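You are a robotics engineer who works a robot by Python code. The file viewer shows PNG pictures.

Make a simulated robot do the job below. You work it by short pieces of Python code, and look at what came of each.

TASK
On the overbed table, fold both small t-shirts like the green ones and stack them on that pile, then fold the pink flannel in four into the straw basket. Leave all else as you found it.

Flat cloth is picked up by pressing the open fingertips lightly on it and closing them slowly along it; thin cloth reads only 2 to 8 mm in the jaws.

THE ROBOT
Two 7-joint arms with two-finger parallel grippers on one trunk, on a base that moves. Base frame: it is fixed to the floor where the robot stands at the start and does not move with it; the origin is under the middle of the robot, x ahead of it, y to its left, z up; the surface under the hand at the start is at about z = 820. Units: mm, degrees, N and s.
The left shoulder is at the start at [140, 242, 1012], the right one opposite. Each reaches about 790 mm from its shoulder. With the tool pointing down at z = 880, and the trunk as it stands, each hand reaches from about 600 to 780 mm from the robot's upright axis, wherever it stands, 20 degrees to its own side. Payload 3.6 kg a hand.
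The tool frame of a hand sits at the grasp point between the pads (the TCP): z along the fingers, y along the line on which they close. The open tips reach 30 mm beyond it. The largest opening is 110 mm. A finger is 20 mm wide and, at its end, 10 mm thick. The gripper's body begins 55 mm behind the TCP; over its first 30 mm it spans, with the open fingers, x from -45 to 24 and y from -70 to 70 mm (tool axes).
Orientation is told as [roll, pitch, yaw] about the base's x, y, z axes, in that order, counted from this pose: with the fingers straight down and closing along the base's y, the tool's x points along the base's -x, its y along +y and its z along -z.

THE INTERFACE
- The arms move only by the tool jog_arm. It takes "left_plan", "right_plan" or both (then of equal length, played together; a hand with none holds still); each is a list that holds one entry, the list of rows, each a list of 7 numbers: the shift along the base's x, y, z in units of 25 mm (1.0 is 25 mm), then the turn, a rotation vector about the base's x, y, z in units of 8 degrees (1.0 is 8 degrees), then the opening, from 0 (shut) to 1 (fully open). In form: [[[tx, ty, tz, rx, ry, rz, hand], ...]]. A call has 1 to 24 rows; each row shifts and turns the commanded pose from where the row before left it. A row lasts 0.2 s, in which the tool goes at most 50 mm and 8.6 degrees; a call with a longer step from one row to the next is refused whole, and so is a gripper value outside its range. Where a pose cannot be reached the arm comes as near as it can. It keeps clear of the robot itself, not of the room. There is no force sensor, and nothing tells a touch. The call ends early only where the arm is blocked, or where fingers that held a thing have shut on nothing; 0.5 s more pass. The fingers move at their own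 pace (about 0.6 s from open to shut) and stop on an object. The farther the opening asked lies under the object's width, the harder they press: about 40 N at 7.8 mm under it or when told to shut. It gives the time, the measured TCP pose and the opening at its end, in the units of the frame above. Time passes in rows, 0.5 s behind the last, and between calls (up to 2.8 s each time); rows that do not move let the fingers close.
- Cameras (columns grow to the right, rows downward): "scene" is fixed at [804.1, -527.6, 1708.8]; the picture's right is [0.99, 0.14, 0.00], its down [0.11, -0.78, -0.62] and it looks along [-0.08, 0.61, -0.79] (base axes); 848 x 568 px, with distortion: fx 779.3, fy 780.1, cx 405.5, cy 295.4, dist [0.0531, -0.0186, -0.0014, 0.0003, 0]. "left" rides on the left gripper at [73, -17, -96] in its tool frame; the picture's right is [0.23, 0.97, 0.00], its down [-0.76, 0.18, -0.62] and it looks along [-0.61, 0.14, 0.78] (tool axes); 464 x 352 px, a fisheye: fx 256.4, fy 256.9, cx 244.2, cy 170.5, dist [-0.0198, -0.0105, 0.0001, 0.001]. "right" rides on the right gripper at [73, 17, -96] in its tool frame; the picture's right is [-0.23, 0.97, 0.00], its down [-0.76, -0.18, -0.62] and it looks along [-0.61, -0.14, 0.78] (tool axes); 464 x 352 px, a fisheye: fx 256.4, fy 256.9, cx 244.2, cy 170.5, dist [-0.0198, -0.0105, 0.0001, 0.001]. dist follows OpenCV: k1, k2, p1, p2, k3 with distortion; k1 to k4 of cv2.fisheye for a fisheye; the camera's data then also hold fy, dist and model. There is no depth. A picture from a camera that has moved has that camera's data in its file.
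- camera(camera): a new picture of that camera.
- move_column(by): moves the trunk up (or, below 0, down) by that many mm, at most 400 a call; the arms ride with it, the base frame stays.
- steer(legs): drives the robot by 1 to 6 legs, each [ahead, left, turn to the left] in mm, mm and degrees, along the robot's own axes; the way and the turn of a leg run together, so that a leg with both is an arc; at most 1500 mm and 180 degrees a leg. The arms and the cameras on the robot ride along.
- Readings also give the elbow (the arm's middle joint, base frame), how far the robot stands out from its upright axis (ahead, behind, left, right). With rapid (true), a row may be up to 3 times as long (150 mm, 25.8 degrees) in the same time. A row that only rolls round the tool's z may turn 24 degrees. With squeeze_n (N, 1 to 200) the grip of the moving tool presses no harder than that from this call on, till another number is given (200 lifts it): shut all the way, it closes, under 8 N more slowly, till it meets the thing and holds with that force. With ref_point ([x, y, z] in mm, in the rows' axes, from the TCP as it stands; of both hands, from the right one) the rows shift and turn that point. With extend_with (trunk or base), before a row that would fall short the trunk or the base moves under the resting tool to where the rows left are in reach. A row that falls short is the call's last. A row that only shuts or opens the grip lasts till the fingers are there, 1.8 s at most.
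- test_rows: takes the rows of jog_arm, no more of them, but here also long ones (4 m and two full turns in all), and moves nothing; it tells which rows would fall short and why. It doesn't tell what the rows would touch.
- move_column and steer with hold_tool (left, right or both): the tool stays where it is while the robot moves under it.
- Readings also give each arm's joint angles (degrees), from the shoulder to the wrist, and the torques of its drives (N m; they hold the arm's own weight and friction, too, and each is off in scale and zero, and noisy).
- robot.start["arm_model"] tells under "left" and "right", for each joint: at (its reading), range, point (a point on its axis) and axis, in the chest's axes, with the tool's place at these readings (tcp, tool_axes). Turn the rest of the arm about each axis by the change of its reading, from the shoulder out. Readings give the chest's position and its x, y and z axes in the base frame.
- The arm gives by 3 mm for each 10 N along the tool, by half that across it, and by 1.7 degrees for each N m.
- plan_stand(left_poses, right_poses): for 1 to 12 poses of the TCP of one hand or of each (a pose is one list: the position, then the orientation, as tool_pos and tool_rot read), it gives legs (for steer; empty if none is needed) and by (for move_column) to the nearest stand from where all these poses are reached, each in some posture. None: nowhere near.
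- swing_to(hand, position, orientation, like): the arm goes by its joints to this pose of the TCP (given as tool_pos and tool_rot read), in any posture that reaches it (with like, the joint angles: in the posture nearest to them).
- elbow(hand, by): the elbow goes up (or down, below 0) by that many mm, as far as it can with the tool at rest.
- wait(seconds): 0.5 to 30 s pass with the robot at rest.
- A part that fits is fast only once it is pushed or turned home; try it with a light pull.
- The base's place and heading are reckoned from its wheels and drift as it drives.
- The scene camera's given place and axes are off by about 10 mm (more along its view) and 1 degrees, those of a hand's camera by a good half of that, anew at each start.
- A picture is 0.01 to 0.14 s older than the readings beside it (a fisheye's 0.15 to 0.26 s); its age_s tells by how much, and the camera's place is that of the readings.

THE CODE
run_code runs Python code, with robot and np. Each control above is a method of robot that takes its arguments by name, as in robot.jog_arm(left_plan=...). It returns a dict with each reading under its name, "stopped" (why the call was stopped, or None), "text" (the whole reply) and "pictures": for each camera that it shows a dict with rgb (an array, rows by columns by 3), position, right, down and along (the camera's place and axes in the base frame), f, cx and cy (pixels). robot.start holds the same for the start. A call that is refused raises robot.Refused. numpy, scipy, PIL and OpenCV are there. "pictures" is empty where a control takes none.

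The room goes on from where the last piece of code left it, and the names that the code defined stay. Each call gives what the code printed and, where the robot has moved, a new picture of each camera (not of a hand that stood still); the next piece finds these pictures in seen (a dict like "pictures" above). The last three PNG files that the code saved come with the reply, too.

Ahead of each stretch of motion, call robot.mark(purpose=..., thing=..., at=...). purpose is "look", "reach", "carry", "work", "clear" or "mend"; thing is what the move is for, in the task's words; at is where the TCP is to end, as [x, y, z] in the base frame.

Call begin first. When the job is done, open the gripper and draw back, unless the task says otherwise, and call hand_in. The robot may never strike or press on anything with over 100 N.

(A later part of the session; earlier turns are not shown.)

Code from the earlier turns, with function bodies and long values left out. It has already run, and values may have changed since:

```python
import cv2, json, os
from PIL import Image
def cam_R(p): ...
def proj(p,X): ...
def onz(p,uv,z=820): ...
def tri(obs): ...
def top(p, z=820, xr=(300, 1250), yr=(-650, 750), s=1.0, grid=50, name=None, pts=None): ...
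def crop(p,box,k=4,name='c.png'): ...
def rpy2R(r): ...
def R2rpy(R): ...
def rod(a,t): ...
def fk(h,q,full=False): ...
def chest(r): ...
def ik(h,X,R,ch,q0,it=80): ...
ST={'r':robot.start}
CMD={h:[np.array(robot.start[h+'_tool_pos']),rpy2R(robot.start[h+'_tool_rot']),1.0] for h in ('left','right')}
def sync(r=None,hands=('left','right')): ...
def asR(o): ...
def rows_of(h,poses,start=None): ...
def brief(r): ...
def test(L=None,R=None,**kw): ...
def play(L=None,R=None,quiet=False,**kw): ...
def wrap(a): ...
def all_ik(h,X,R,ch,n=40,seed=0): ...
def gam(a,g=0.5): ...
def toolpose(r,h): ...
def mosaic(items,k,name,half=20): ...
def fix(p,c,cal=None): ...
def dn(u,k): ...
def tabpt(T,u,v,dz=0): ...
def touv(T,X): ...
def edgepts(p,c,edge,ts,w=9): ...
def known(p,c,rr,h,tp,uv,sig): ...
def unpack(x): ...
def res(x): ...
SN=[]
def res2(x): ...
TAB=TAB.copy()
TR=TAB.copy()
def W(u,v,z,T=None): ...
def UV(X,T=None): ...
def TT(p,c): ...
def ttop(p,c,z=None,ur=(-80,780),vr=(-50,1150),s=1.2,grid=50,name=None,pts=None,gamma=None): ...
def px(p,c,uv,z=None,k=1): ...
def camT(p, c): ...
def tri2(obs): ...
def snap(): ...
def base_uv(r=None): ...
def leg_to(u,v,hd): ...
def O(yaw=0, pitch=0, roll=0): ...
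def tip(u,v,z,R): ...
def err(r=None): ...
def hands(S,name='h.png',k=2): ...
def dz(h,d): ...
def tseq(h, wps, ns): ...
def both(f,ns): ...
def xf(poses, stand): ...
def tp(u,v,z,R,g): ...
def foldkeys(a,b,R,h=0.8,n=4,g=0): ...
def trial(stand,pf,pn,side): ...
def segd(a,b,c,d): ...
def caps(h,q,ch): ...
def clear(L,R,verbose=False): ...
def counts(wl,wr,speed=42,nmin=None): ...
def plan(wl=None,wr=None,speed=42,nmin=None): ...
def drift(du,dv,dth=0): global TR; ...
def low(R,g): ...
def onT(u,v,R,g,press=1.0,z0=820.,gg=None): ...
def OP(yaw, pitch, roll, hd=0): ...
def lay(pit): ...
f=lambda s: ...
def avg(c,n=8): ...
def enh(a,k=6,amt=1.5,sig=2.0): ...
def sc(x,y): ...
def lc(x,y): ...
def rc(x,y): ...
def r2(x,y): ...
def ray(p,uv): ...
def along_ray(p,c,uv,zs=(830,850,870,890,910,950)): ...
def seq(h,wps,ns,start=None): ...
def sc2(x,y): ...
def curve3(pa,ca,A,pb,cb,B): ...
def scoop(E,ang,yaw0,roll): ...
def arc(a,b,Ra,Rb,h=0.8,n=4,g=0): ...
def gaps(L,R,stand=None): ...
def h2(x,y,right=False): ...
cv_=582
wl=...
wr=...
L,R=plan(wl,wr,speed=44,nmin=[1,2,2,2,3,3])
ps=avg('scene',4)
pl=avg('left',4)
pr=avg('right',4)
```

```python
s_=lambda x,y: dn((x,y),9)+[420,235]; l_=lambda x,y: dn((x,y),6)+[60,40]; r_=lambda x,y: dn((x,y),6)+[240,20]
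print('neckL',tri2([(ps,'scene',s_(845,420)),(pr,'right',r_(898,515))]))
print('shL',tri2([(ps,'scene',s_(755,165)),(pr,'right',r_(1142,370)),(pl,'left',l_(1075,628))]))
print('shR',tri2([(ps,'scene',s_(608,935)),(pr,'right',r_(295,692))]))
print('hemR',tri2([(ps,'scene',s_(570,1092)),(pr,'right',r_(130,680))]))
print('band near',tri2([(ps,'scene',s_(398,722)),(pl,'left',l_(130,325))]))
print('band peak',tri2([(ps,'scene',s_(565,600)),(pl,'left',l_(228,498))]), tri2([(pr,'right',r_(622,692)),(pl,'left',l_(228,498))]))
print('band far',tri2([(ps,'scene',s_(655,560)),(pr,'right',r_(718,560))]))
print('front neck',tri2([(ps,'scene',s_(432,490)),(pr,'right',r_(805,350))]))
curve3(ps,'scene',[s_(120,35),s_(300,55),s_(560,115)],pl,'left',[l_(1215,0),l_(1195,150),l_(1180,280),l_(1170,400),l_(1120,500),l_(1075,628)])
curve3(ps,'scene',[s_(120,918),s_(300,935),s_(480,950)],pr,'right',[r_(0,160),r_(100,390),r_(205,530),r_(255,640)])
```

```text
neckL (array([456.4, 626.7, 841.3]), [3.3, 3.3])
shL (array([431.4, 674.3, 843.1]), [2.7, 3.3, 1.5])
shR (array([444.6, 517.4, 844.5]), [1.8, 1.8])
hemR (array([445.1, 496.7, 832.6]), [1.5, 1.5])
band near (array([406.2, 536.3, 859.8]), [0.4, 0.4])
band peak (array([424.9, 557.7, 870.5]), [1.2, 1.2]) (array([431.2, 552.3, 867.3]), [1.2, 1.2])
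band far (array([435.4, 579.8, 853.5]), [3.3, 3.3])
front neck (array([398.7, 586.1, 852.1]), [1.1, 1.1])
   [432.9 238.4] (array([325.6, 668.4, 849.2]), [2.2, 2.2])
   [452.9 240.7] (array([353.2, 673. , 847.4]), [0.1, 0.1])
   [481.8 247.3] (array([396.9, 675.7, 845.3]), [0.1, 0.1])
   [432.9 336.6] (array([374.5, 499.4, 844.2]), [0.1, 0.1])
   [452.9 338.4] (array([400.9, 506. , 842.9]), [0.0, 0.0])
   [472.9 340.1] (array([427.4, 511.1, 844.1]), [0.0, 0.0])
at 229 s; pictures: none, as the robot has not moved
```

```python
cv_=588.5
def side(s):
    R0_=OP(0,22,-10*s,2); R1_=OP(0,22,-21*s,2); u=391-2*s
    return [(u-4,cv_+86*s,848,R0_,56),onT(u,cv_+85*s,R0_,56,0.5),onT(u,cv_+63*s,R1_,12,-1.5,gg=0),onT(u,cv_+63*s,R1_,12,-2,gg=0),(u-2,cv_+63*s,870,OP(0,24,-24*s,1),0)]
L,R=plan(side(1),side(-1),speed=30,nmin=[1,2,7,2,2]); print(len(R),test(L,R),clear(L,R))
```

```text
14 every row is in reach [31, 30, 29, 29, 29, 29, 29, 30, 30, 30, 30, 30, 36, 41]
at 229 s; pictures: scene
```

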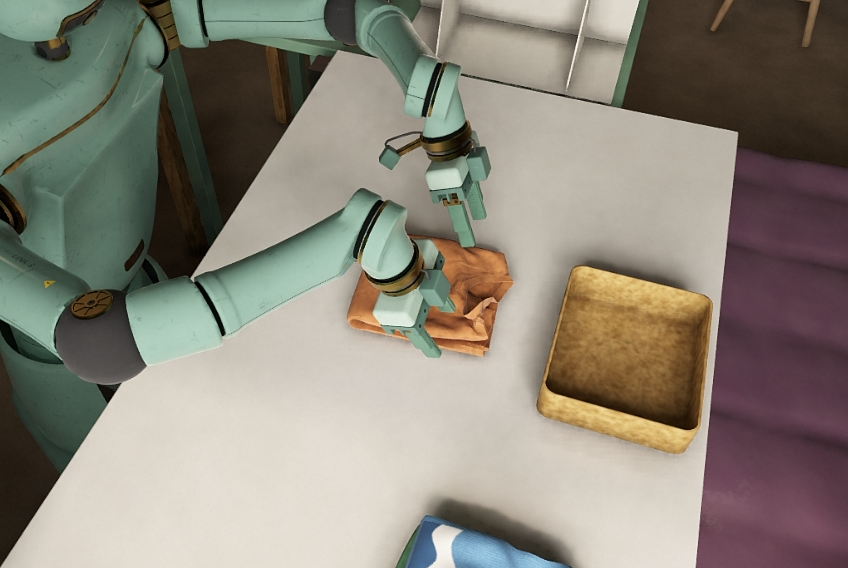

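```python
robot.mark(purpose='reach',thing='folded orange t-shirt',at=[float(x) for x in R[-4][0]])
r=play(L,R,squeeze_n=20); err()
ps=avg('scene',3); pl=avg('left',3); pr=avg('right',3)
Image.fromarray(np.hstack([enh(gam(pl['rgb'],0.8),2,0.8),enh(pr['rgb'],2,0.8)])).save('h.png'); Image.fromarray(enh(ps['rgb'][200:380,330:540],5,1.0)).save('c.png')
```

```text
t 231.8 stopped None base [89.0, 281.2, -9.8] trunk [-131.0, 632.0]
  left [793.4, 234.6, 894.0] [-25.8, -21.5, 1.6] w 6.5 q [103.1, 25.6, -72.4, 81.2, 98.9, -84.4, 84.9] elb [576.0, 554.0, 987.1]
  right [772.0, 87.8, 894.2] [25.7, -21.8, -19.0] w 5.8 q [116.3, 26.8, -93.3, 79.4, 108.5, -68.0, 76.8] elb [453.0, -143.1, 1043.2]
   left cmd z 895.0 meas-cmd [ 0.17 -0.57 -1.04] tq [18.99, 1.18, 7.32, 1.91, -0.02, 0.27, 0.03] w 6.5
   right cmd z 895.0 meas-cmd [-0.26 -0.51 -0.84] tq [16.17, 0.35, 8.7, -0.76, 0.01, 0.38, -0.02] w 5.8
at 232 s; pictures: scene, right, left, h.png, c.png
```

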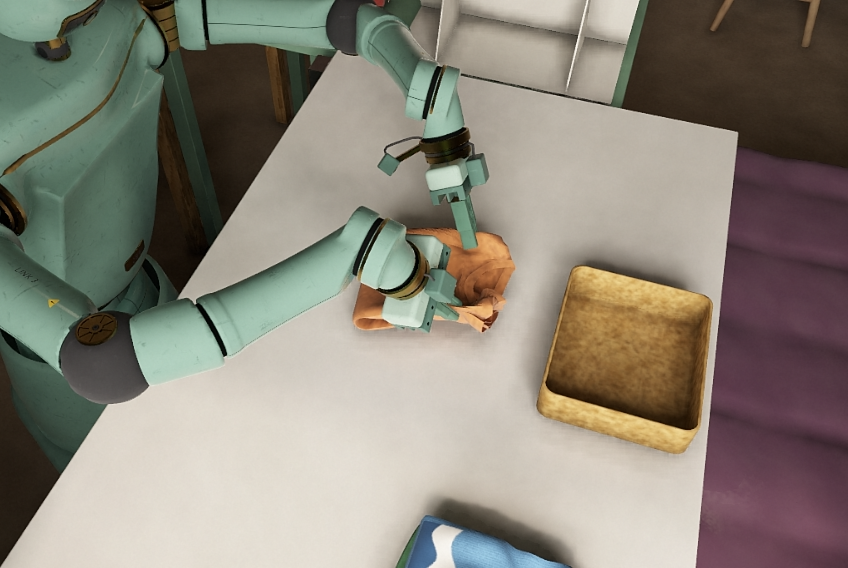

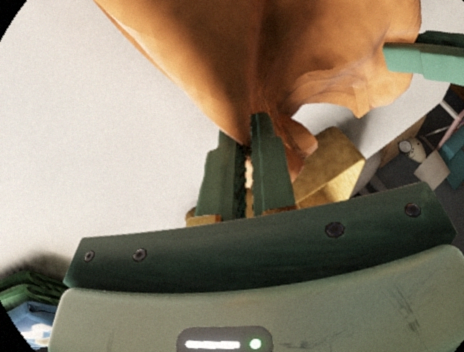

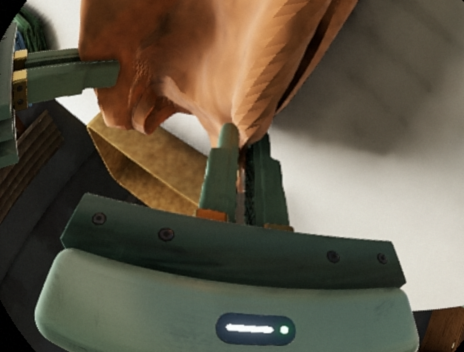

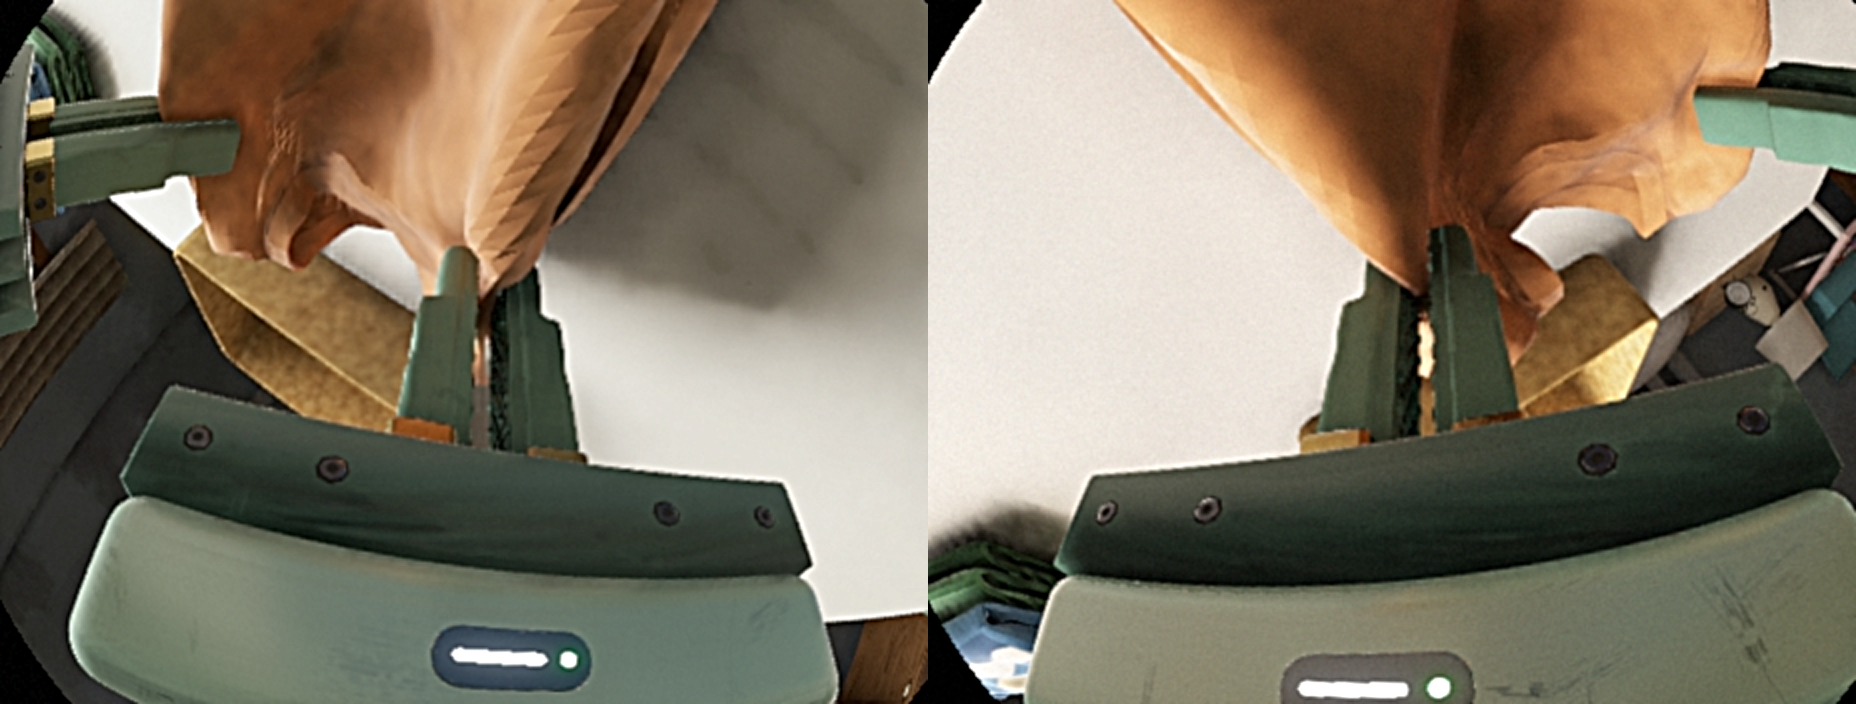

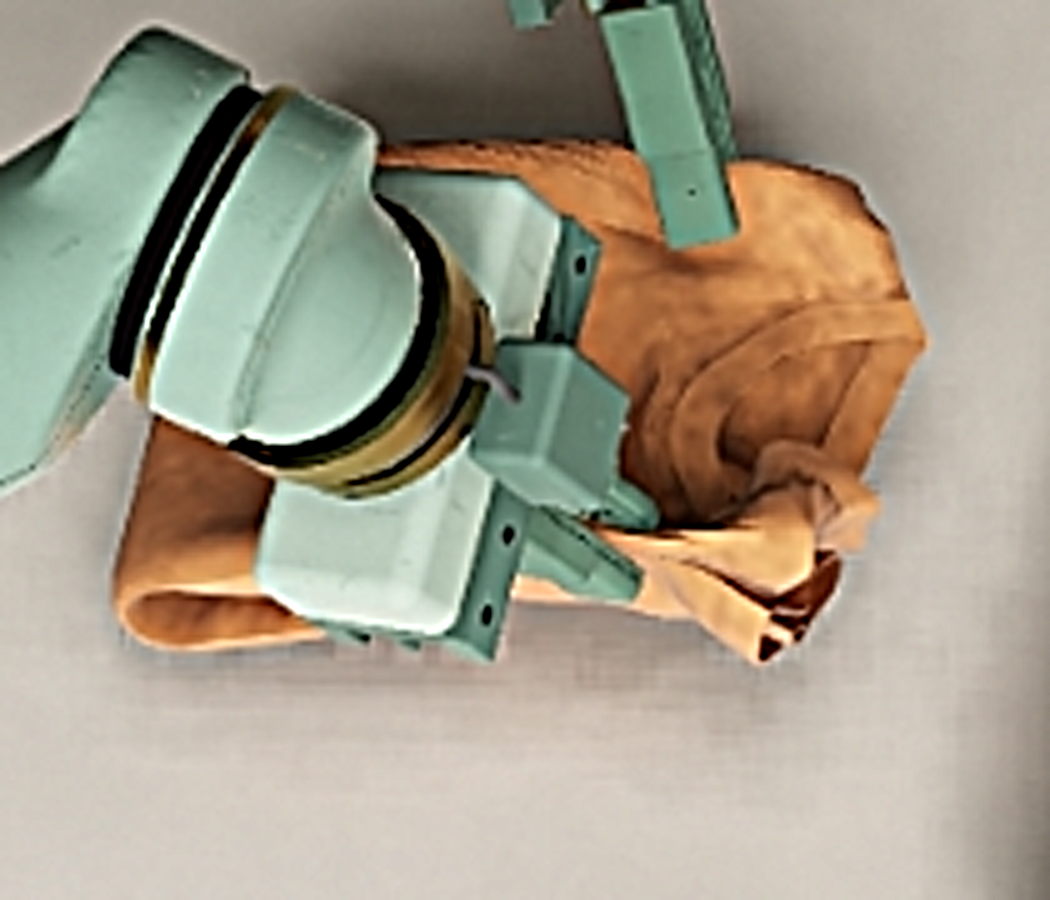

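```python
f_=lambda s:[(384,cv_+63*s,950,OP(0,28,-24*s,0),0),(385,cv_+63*s,1035,OP(0,33,-24*s,0),0)]
L,R=plan(f_(1),f_(-1),speed=32); print(len(R),test(L,R),clear(L,R))
robot.mark(purpose='carry',thing='folded orange t-shirt',at=[float(x) for x in W(572,100,915)])
r=play(L,R)
S1=snap(); hands(S1,'h1.png')
if ST['ok'] and min(r['left_grip_width'],r['right_grip_width'])>4:
    r=robot.steer(legs=[leg_to(-295,222,0)]); ST['r']=r; sync(); brief(r); print(base_uv())
ps=avg('scene',4); pl=avg('left',4); pr=avg('right',4)
Image.fromarray(np.hstack([enh(gam(pl['rgb'],0.8),2,0.8),enh(pr['rgb'],2,0.8)])).save('h.png')
```

```text
6 every row is in reach [40, 40, 39, 37, 36, 35]
t 233.9 stopped None base [89.0, 281.2, -9.8] trunk [-131.0, 632.0]
  left [787.3, 234.0, 1056.6] [-28.0, -29.6, 5.0] w 6.1 q [119.4, 23.5, -69.2, 79.0, 106.7, -95.1, 91.9] elb [573.1, 545.1, 1071.9]
  right [762.6, 90.4, 1057.5] [28.1, -29.5, -24.6] w 6.1 q [132.6, 25.9, -90.5, 79.0, 115.2, -78.2, 86.0] elb [434.1, -135.0, 1126.0]
t 236.9 stopped None base [56.9, -78.2, -9.9] trunk [-131.0, 632.0]
  left [755.8, -127.5, 1057.2] [-28.1, -29.6, 4.9] w 6.1 q [119.5, 23.6, -69.1, 79.0, 106.8, -95.1, 91.8] elb [542.1, 182.9, 1072.1]
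  right [730.3, -271.7, 1057.0] [28.0, -29.6, -24.7] w 6.1 q [132.6, 26.0, -90.5, 79.1, 115.2, -78.2, 86.0] elb [401.0, -496.9, 1124.9]
[-297.49  228.07   -0.08]
at 237 s; pictures: scene, right, left, h1.png, h.png
```

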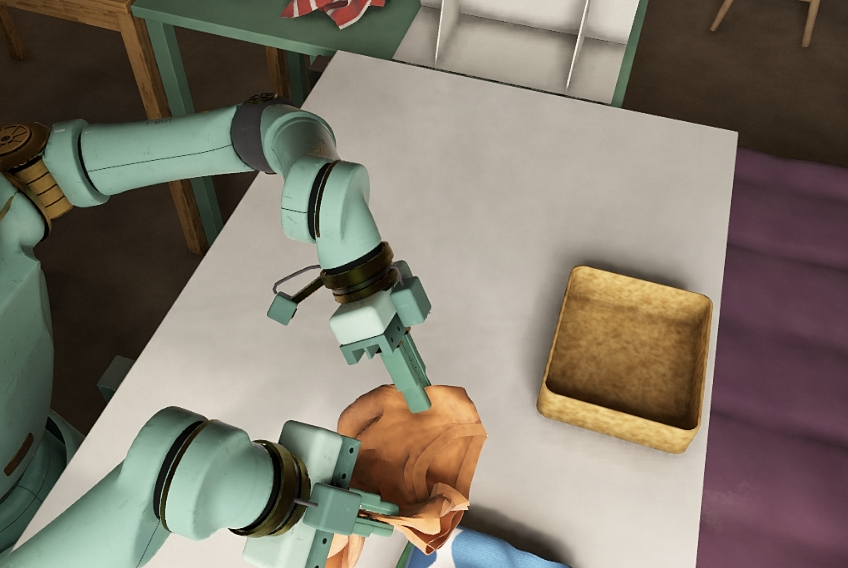

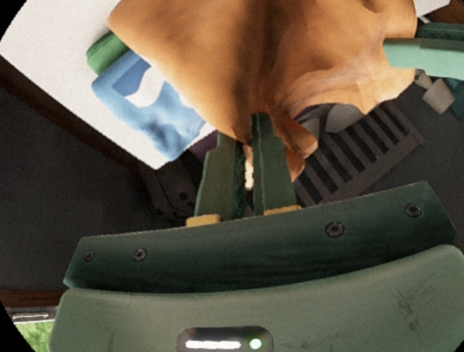

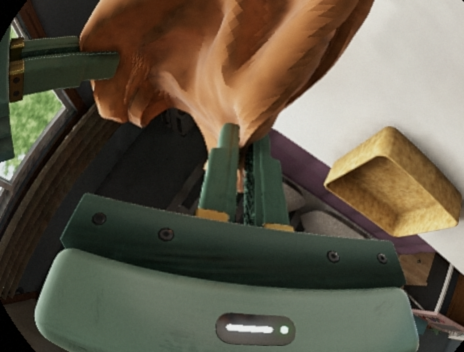

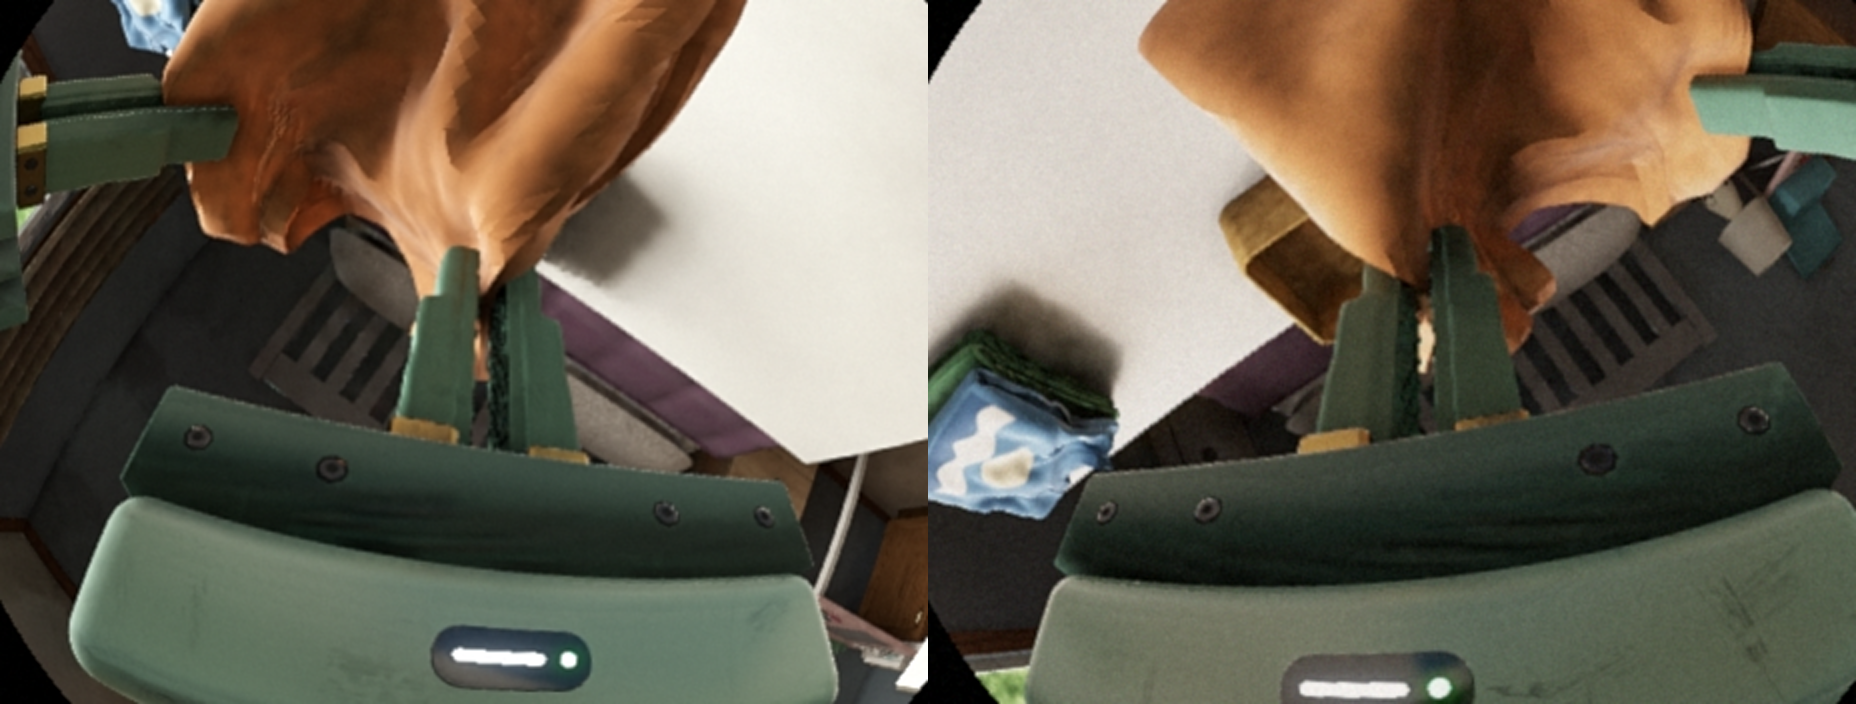

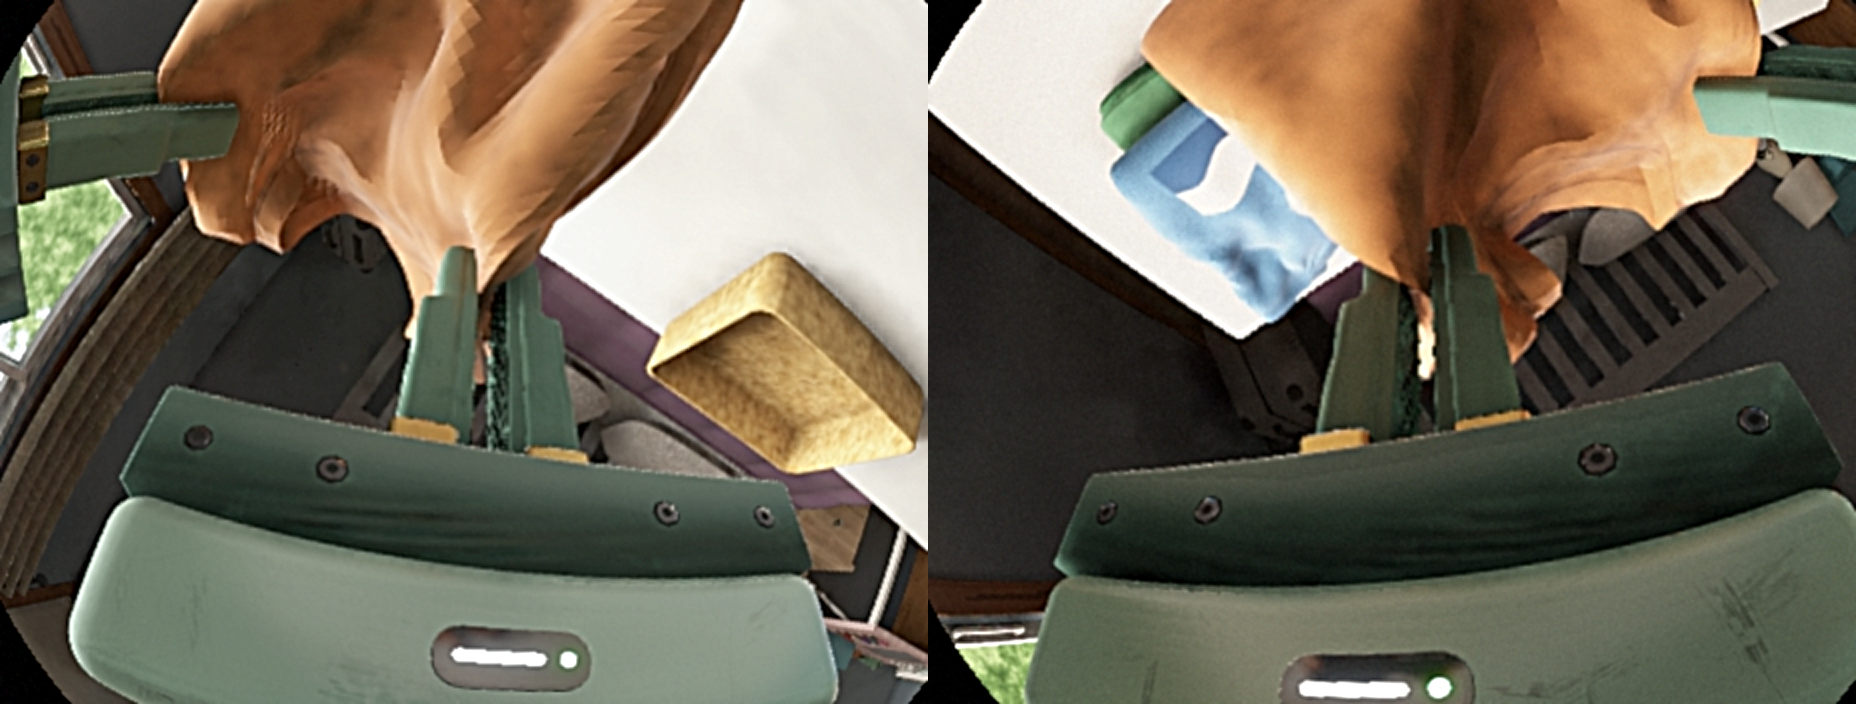

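```python
print(px(pr,'right',[h2(1240,338,1),h2(932,113,1),h2(1080,222,1)],818), px(pl,'left',[h2(546,256),h2(640,333),h2(850,487),h2(924,541)],818))
for h in ('left','right'):
    X=CMD[h][0]+30*CMD[h][1][:,2]; u,v=UV(X); print(h,u,v,X[2],proj(fix(ps,'scene'),W(u,v,X[2],TAB)[None]))
Image.fromarray(enh(ps['rgb'][340:568,280:600],4,1.0)).save('c.png')
Image.fromarray(np.hstack([ttop(pr,'right',z=z,ur=(380,720),vr=(0,320),s=2) for z in (821,880)])).save('t.png')
```

```text
[[731.2  -8.2]
 [341.1  -1.3]
 [484.1   0.4]] [[ 732.2  293.2]
 [ 757.1  425.8]
 [ 754.1  803.7]
 [ 735.6 1018.4]]
left 415.8 288.3 1034.1898548845193 [[419.22 402.61]]
right 415.3 162.5 1033.9684463497097 [[376.77 519.39]]
at 237 s; pictures: c.png, t.png
```

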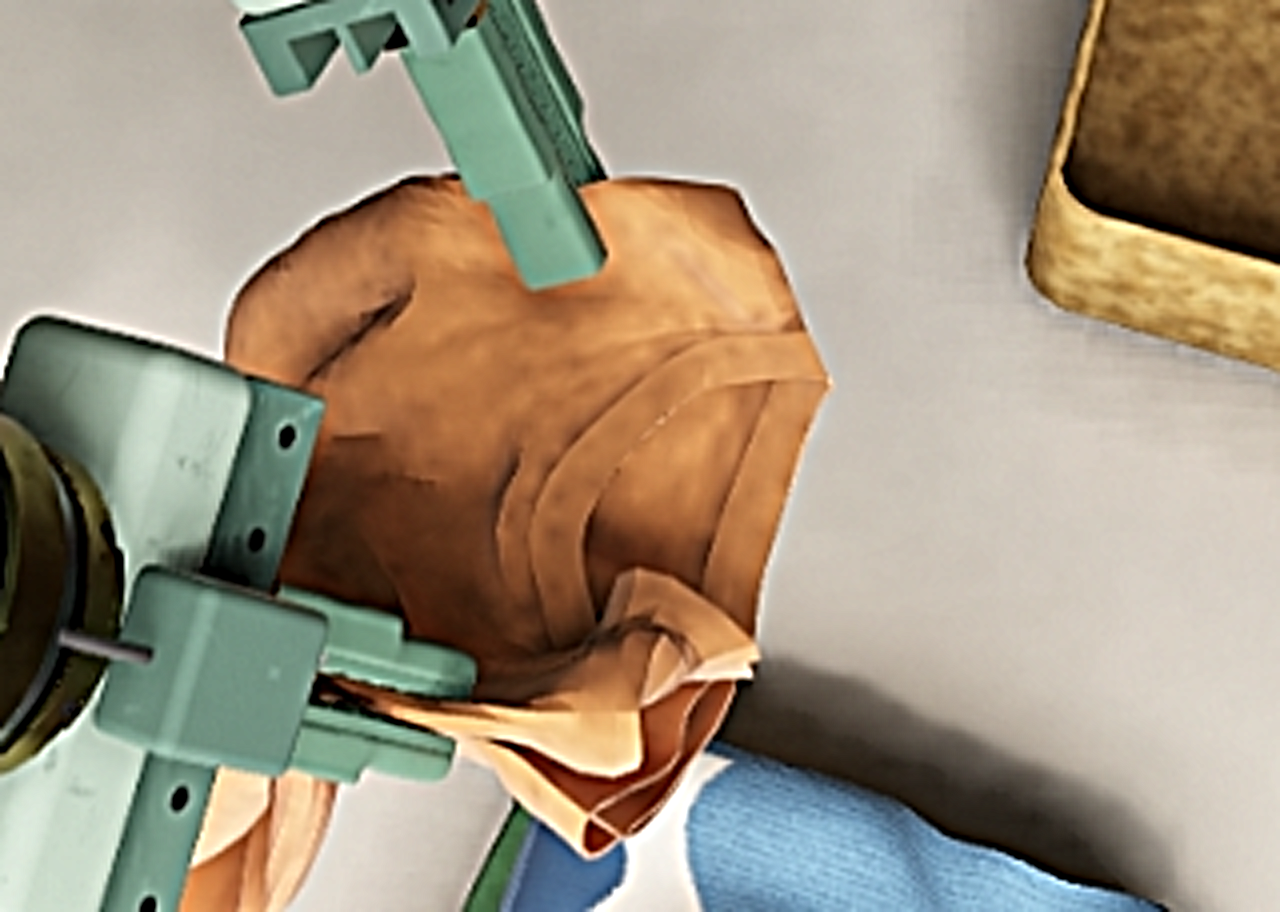

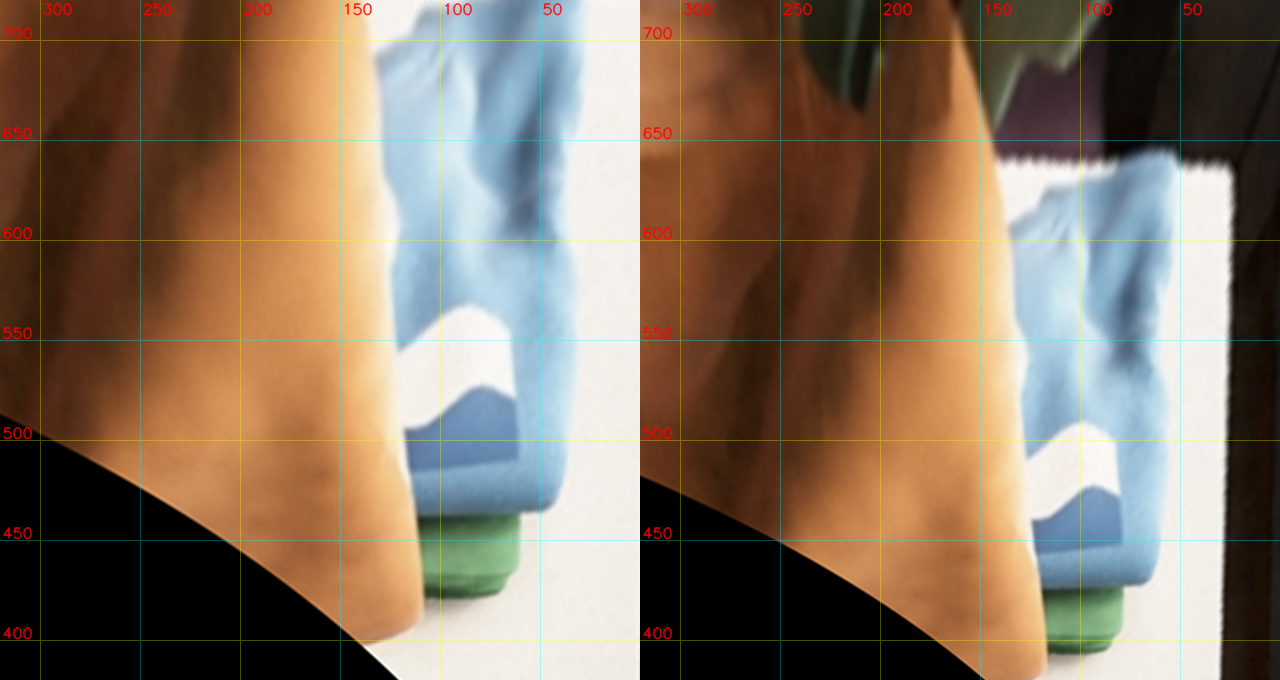

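```python
q=S1['right']; Image.fromarray(enh(q['rgb'][150:270,0:110],9,1.0)).save('r.png')
s0=SN[-8]['scene']; Image.fromarray(enh(s0['rgb'][490:568,380:600],6,1.0)).save('c.png')
Image.fromarray(np.hstack([ttop(q,'right',z=z,ur=(380,720),vr=(0,320),s=2) for z in (825,875)])).save('t.png')
for z in (860,870,880): print(z,px(s0,'scene',[(425,516),(470,527),(520,550),(565,566)],z))
```

```text
860 [[439.6 249.3]
 [491.1 253. ]
 [549.8 245.3]
 [599.8 243.8]]
870 [[440.5 245.3]
 [491.4 248.9]
 [549.4 241.4]
 [598.8 239.8]]
880 [[441.4 241.2]
 [491.7 244.8]
 [549.  237.4]
 [597.8 235.8]]
at 237 s; pictures: r.png, c.png, t.png
```

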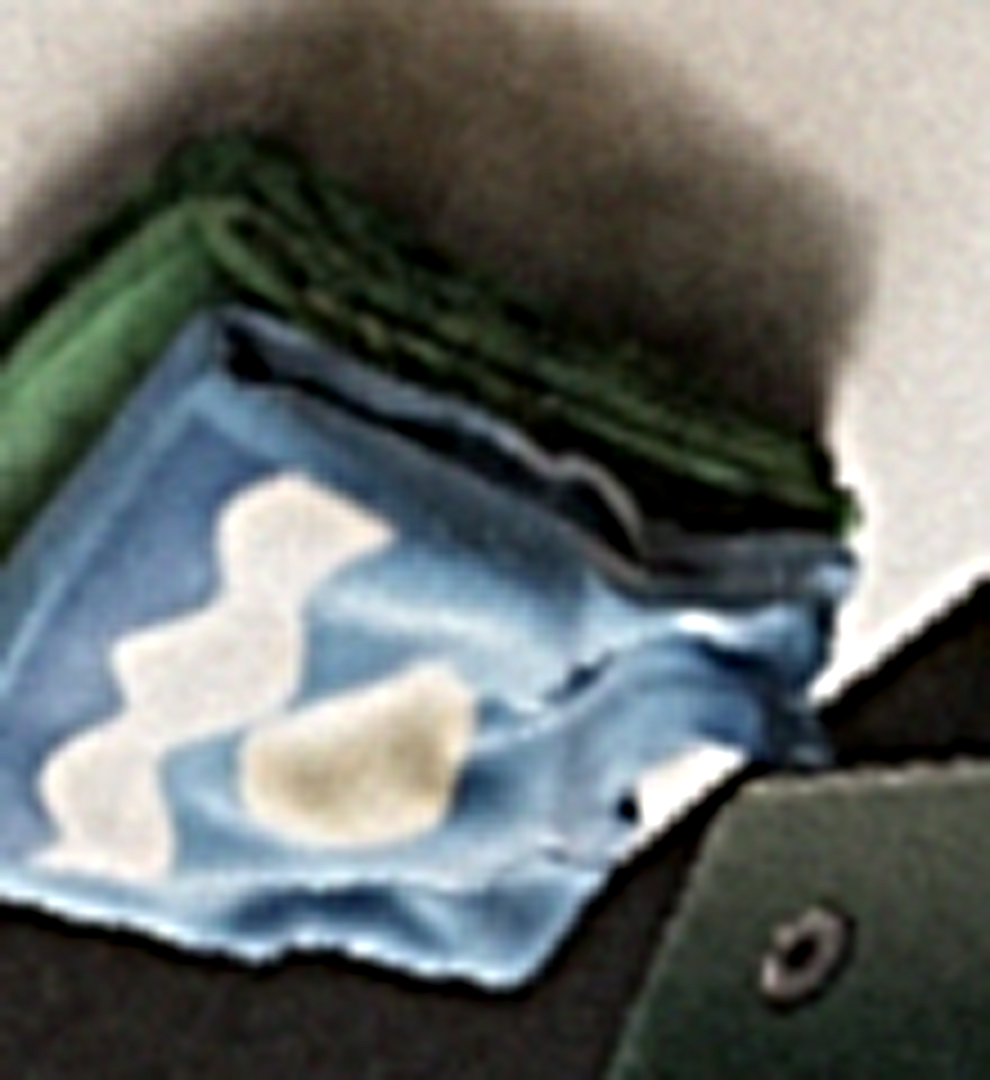

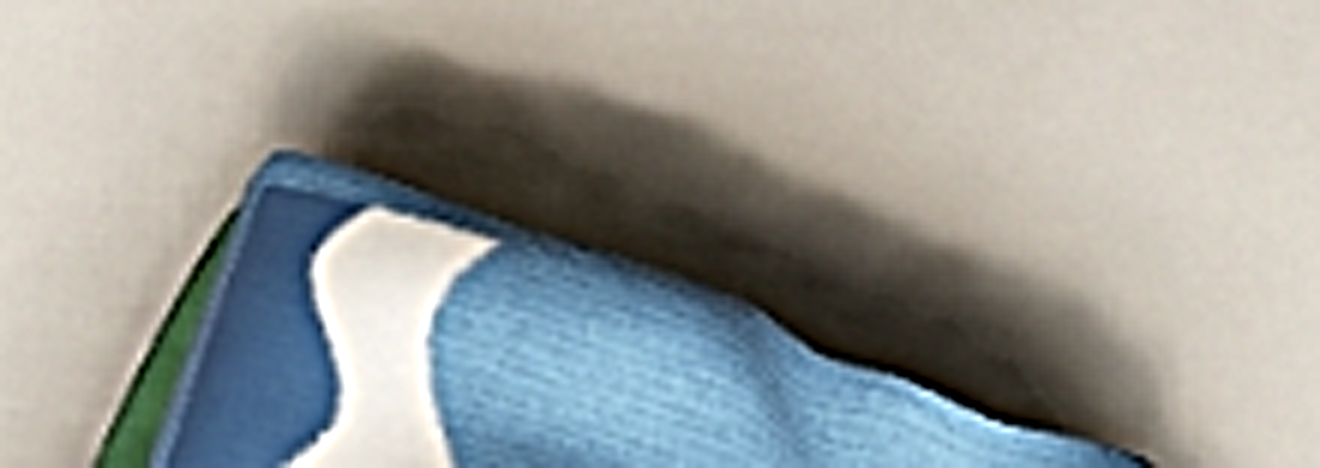

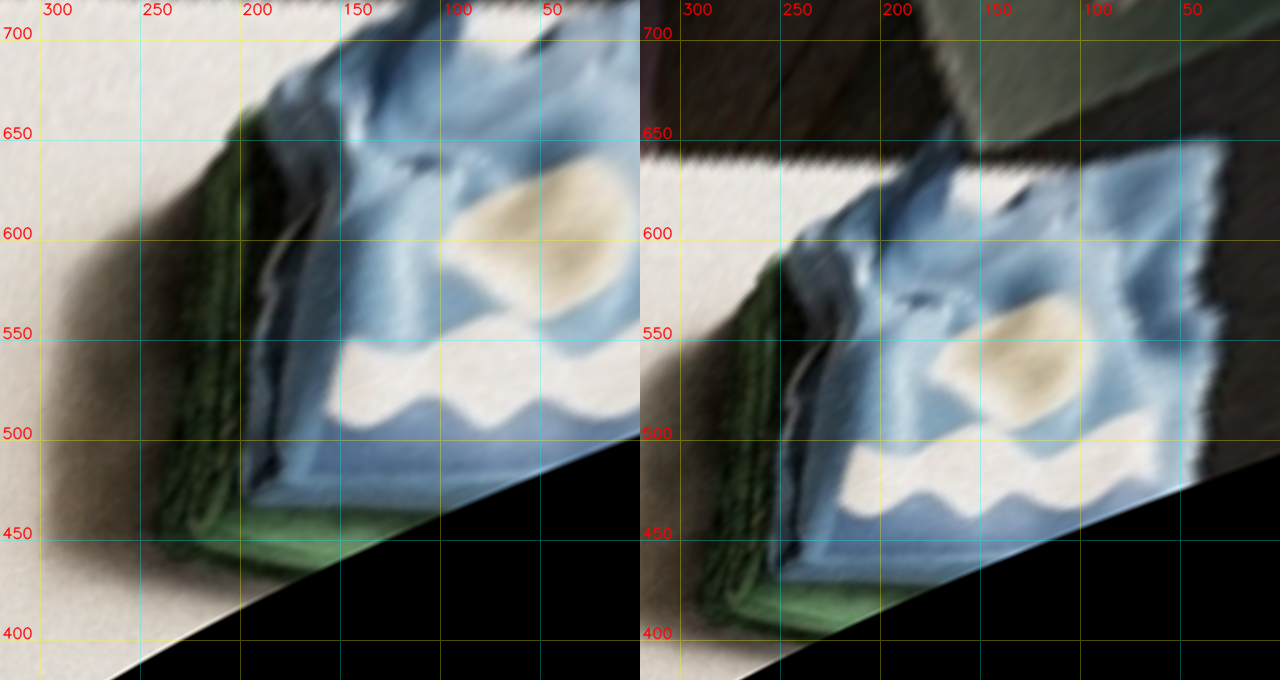

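```python
def draw_fingers(p,r,box,k,T):
    im=enh(p['rgb'][box[1]:box[3],box[0]:box[2]],k,0.8).copy(); q=fix(p,'scene')
    for h in ('left','right'):
        X=np.array(r[h+'_tool_pos']); Rm=rpy2R(r[h+'_tool_rot']); g=r[h+'_grip_width']
        for sy in (-1,1):
            for z in (30,5):
                P=np.array([[sx*10,sy*(g/2+t),z] for sx,t in ((-1,0),(1,0),(1,9),(-1,9))])@Rm.T+X
                uv=touv(T,P); Q=W(uv[:,0],uv[:,1],P[:,2],TAB); a=(proj(q,Q)-box[:2]+0.5)*k
                cv2.polylines(im,[a.astype(np.int32)],True,(255,0,0),1,cv2.LINE_AA)
    return im
a=draw_fingers(ps,ST['r'],(330,350,490,560),5,TR)
r1=S1['r']; X=np.array(r1['left_tool_pos']); c_=proj(fix(S1['scene'],'scene'),X[None])[0].astype(int); print(c_)
b=draw_fingers(S1['scene'],r1,(c_[0]-90,c_[1]-40,c_[0]+70,c_[1]+170),5,TR)
Image.fromarray(np.hstack([b,a])).save('c.png')
```

```text
[468 144]
at 237 s; pictures: c.png
```

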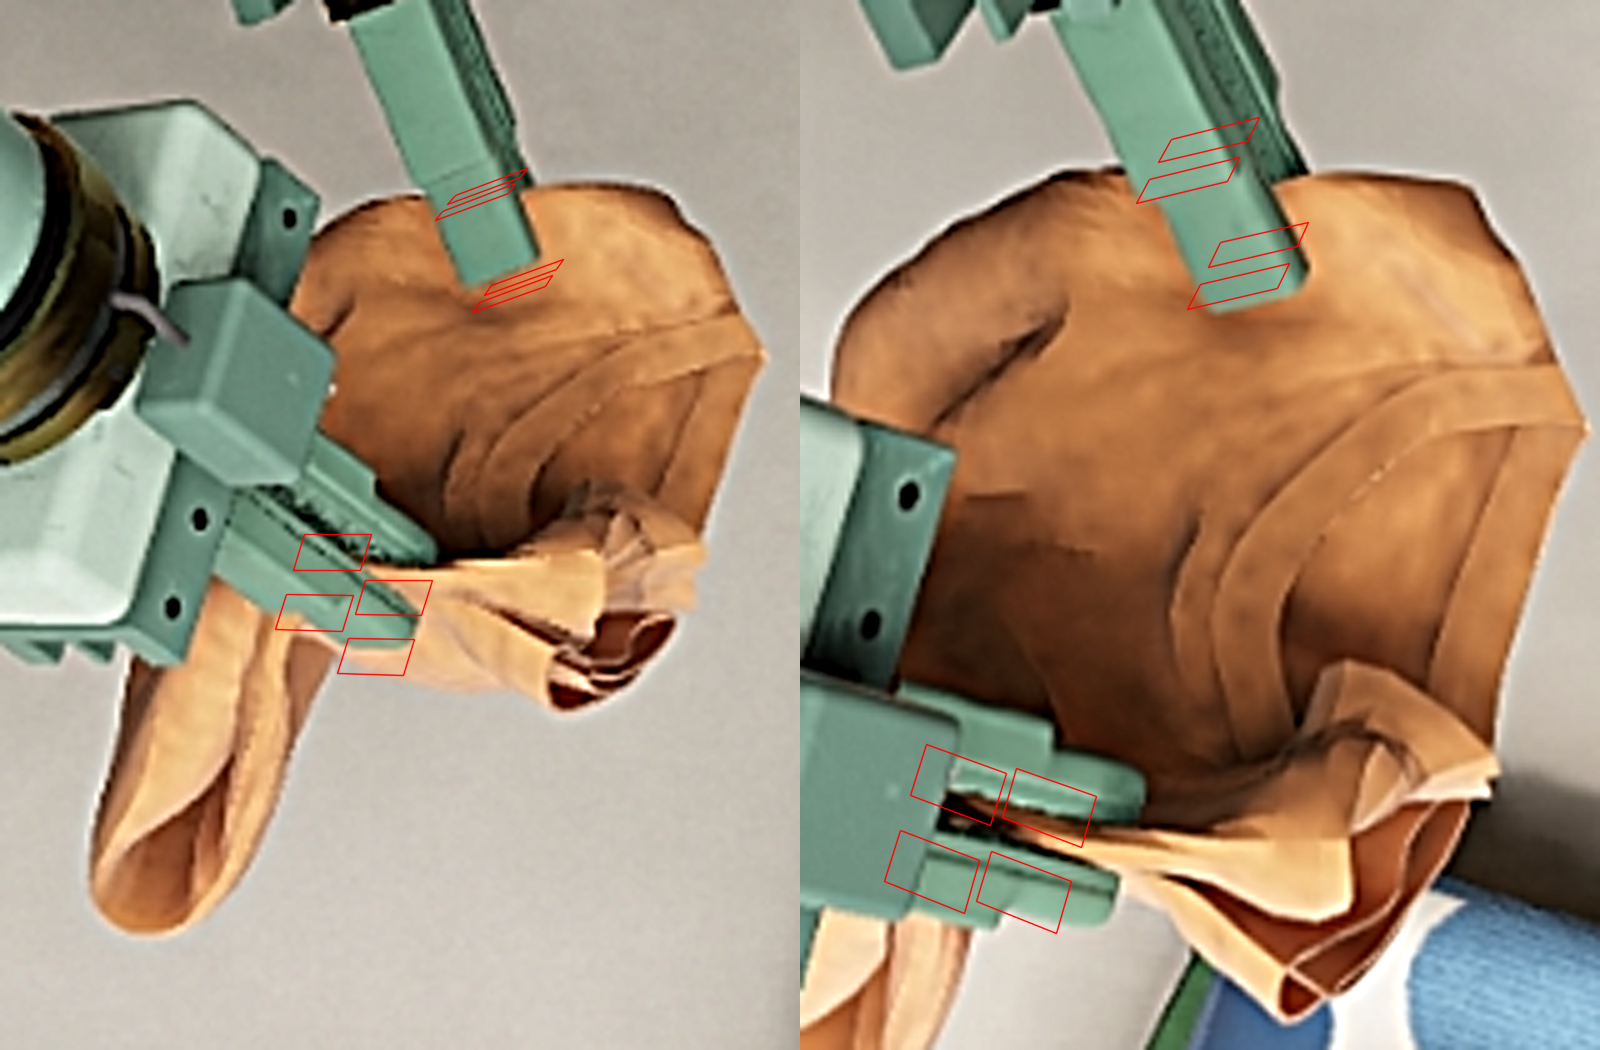

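```python
drift(-8,3); print(base_uv())
for a in [(397,281),(400,289),(406,291)]: print(tri2([(S1['scene'],'scene',a),(S1['right'],'right',h2(1140,45,1))]))
def lay2(pit,uf=581,cv=149):
    ky=[(uf-112,1040,36),(uf-92,1015,38),(uf-46,978,41),(uf-14,932,pit),(uf,892,pit)]
    f=lambda s:[(u+2*s,cv+3*(uf-u)/100+63*s,z,OP(0,p_,-24*s,-2),0) for u,z,p_ in ky]
    return plan(f(1),f(-1),speed=[35,20,26,26,16])
for pit in (42,46,50):
    L,R=lay2(pit)
    for st in (None,(-281,165,0)):
        g_,e_=gaps(L,R,st); print(pit,st,min(g_),e_[-6:])
```

```text
[-289.49  225.07   -0.08]
(array([324.5, 491.7, 951.9]), [1.0, 1.0])
(array([329.3, 490. , 940.1]), [0.8, 0.8])
(array([334.2, 490.9, 934.9]), [3.7, 3.7])
42 None 26 [0.1, 0.2, 0.7, 3.4, 9.4, 14.1]
42 (-281, 165, 0) 26 [0.0, 0.0, 0.0, 0.4, 0.5, 0.4]
46 None 22 [0.0, 0.0, 0.1, 0.3, 0.3, 1.2]
46 (-281, 165, 0) 22 [0.0, 0.0, 0.0, 0.3, 0.4, 0.4]
50 None 17 [0.0, 0.0, 0.0, 0.4, 0.3, 0.3]
50 (-281, 165, 0) 17 [0.0, 0.0, 0.0, 0.3, 0.3, 0.4]
at 237 s; pictures: none, as the robot has not moved
```

```python
cv=149
ky=[(450,1038,35,180),(482,1030,37,156),(503,1000,39,153),(543,975,43,151),(570,936,46,150),(582,895,47,149)]
f_=lambda s:[(u+2*s*min(1,i/2),v+63*s,z,OP(0,p_,-25*s,-2*min(1,i/2)),0) for i,(u,z,p_,v) in enumerate(ky)]
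L,R=plan(f_(1),f_(-1),speed=[32,24,20,26,26,16]); print(len(R),test(L,R),clear(L,R))
robot.mark(purpose='carry',thing='folded orange t-shirt',at=[float(x) for x in R[-1][0]])
r=play(L,R); err()
ps=avg('scene',4); pl=avg('left',4); pr=avg('right',4)
Image.fromarray(np.hstack([enh(gam(pl['rgb'],0.8),2,0.8),enh(pr['rgb'],2,0.8)])).save('h.png'); Image.fromarray(enh(ps['rgb'][380:568,340:640],4,1.0)).save('c.png')
```

```text
13 every row is in reach [36, 37, 36, 35, 34, 33, 31, 29, 27, 26, 25, 25, 24]
t 241.0 stopped None base [56.9, -78.3, -9.9] trunk [-131.0, 632.0]
  left [895.2, -227.4, 913.7] [-34.2, -41.3, 12.6] w 6.1 q [108.1, -9.8, -68.6, 17.8, 78.5, -50.7, 50.5] elb [522.0, 3.0, 1014.0]
  right [866.2, -367.5, 913.7] [34.4, -41.4, -36.4] w 6.1 q [111.5, 19.5, -90.2, 50.8, 89.5, -47.7, 63.0] elb [440.1, -469.9, 1021.1]
   left cmd z 913.5 meas-cmd [-0.45 -0.31  0.16] tq [20.66, -0.15, 2.18, 3.02, 0.08, 0.52, 0.02] w 6.1
   right cmd z 913.5 meas-cmd [-0.48 -0.01  0.16] tq [18.45, 0.19, 6.13, 0.35, -0.14, 0.53, 0.05] w 6.1
at 241 s; pictures: scene, right, left, h.png, c.png
```

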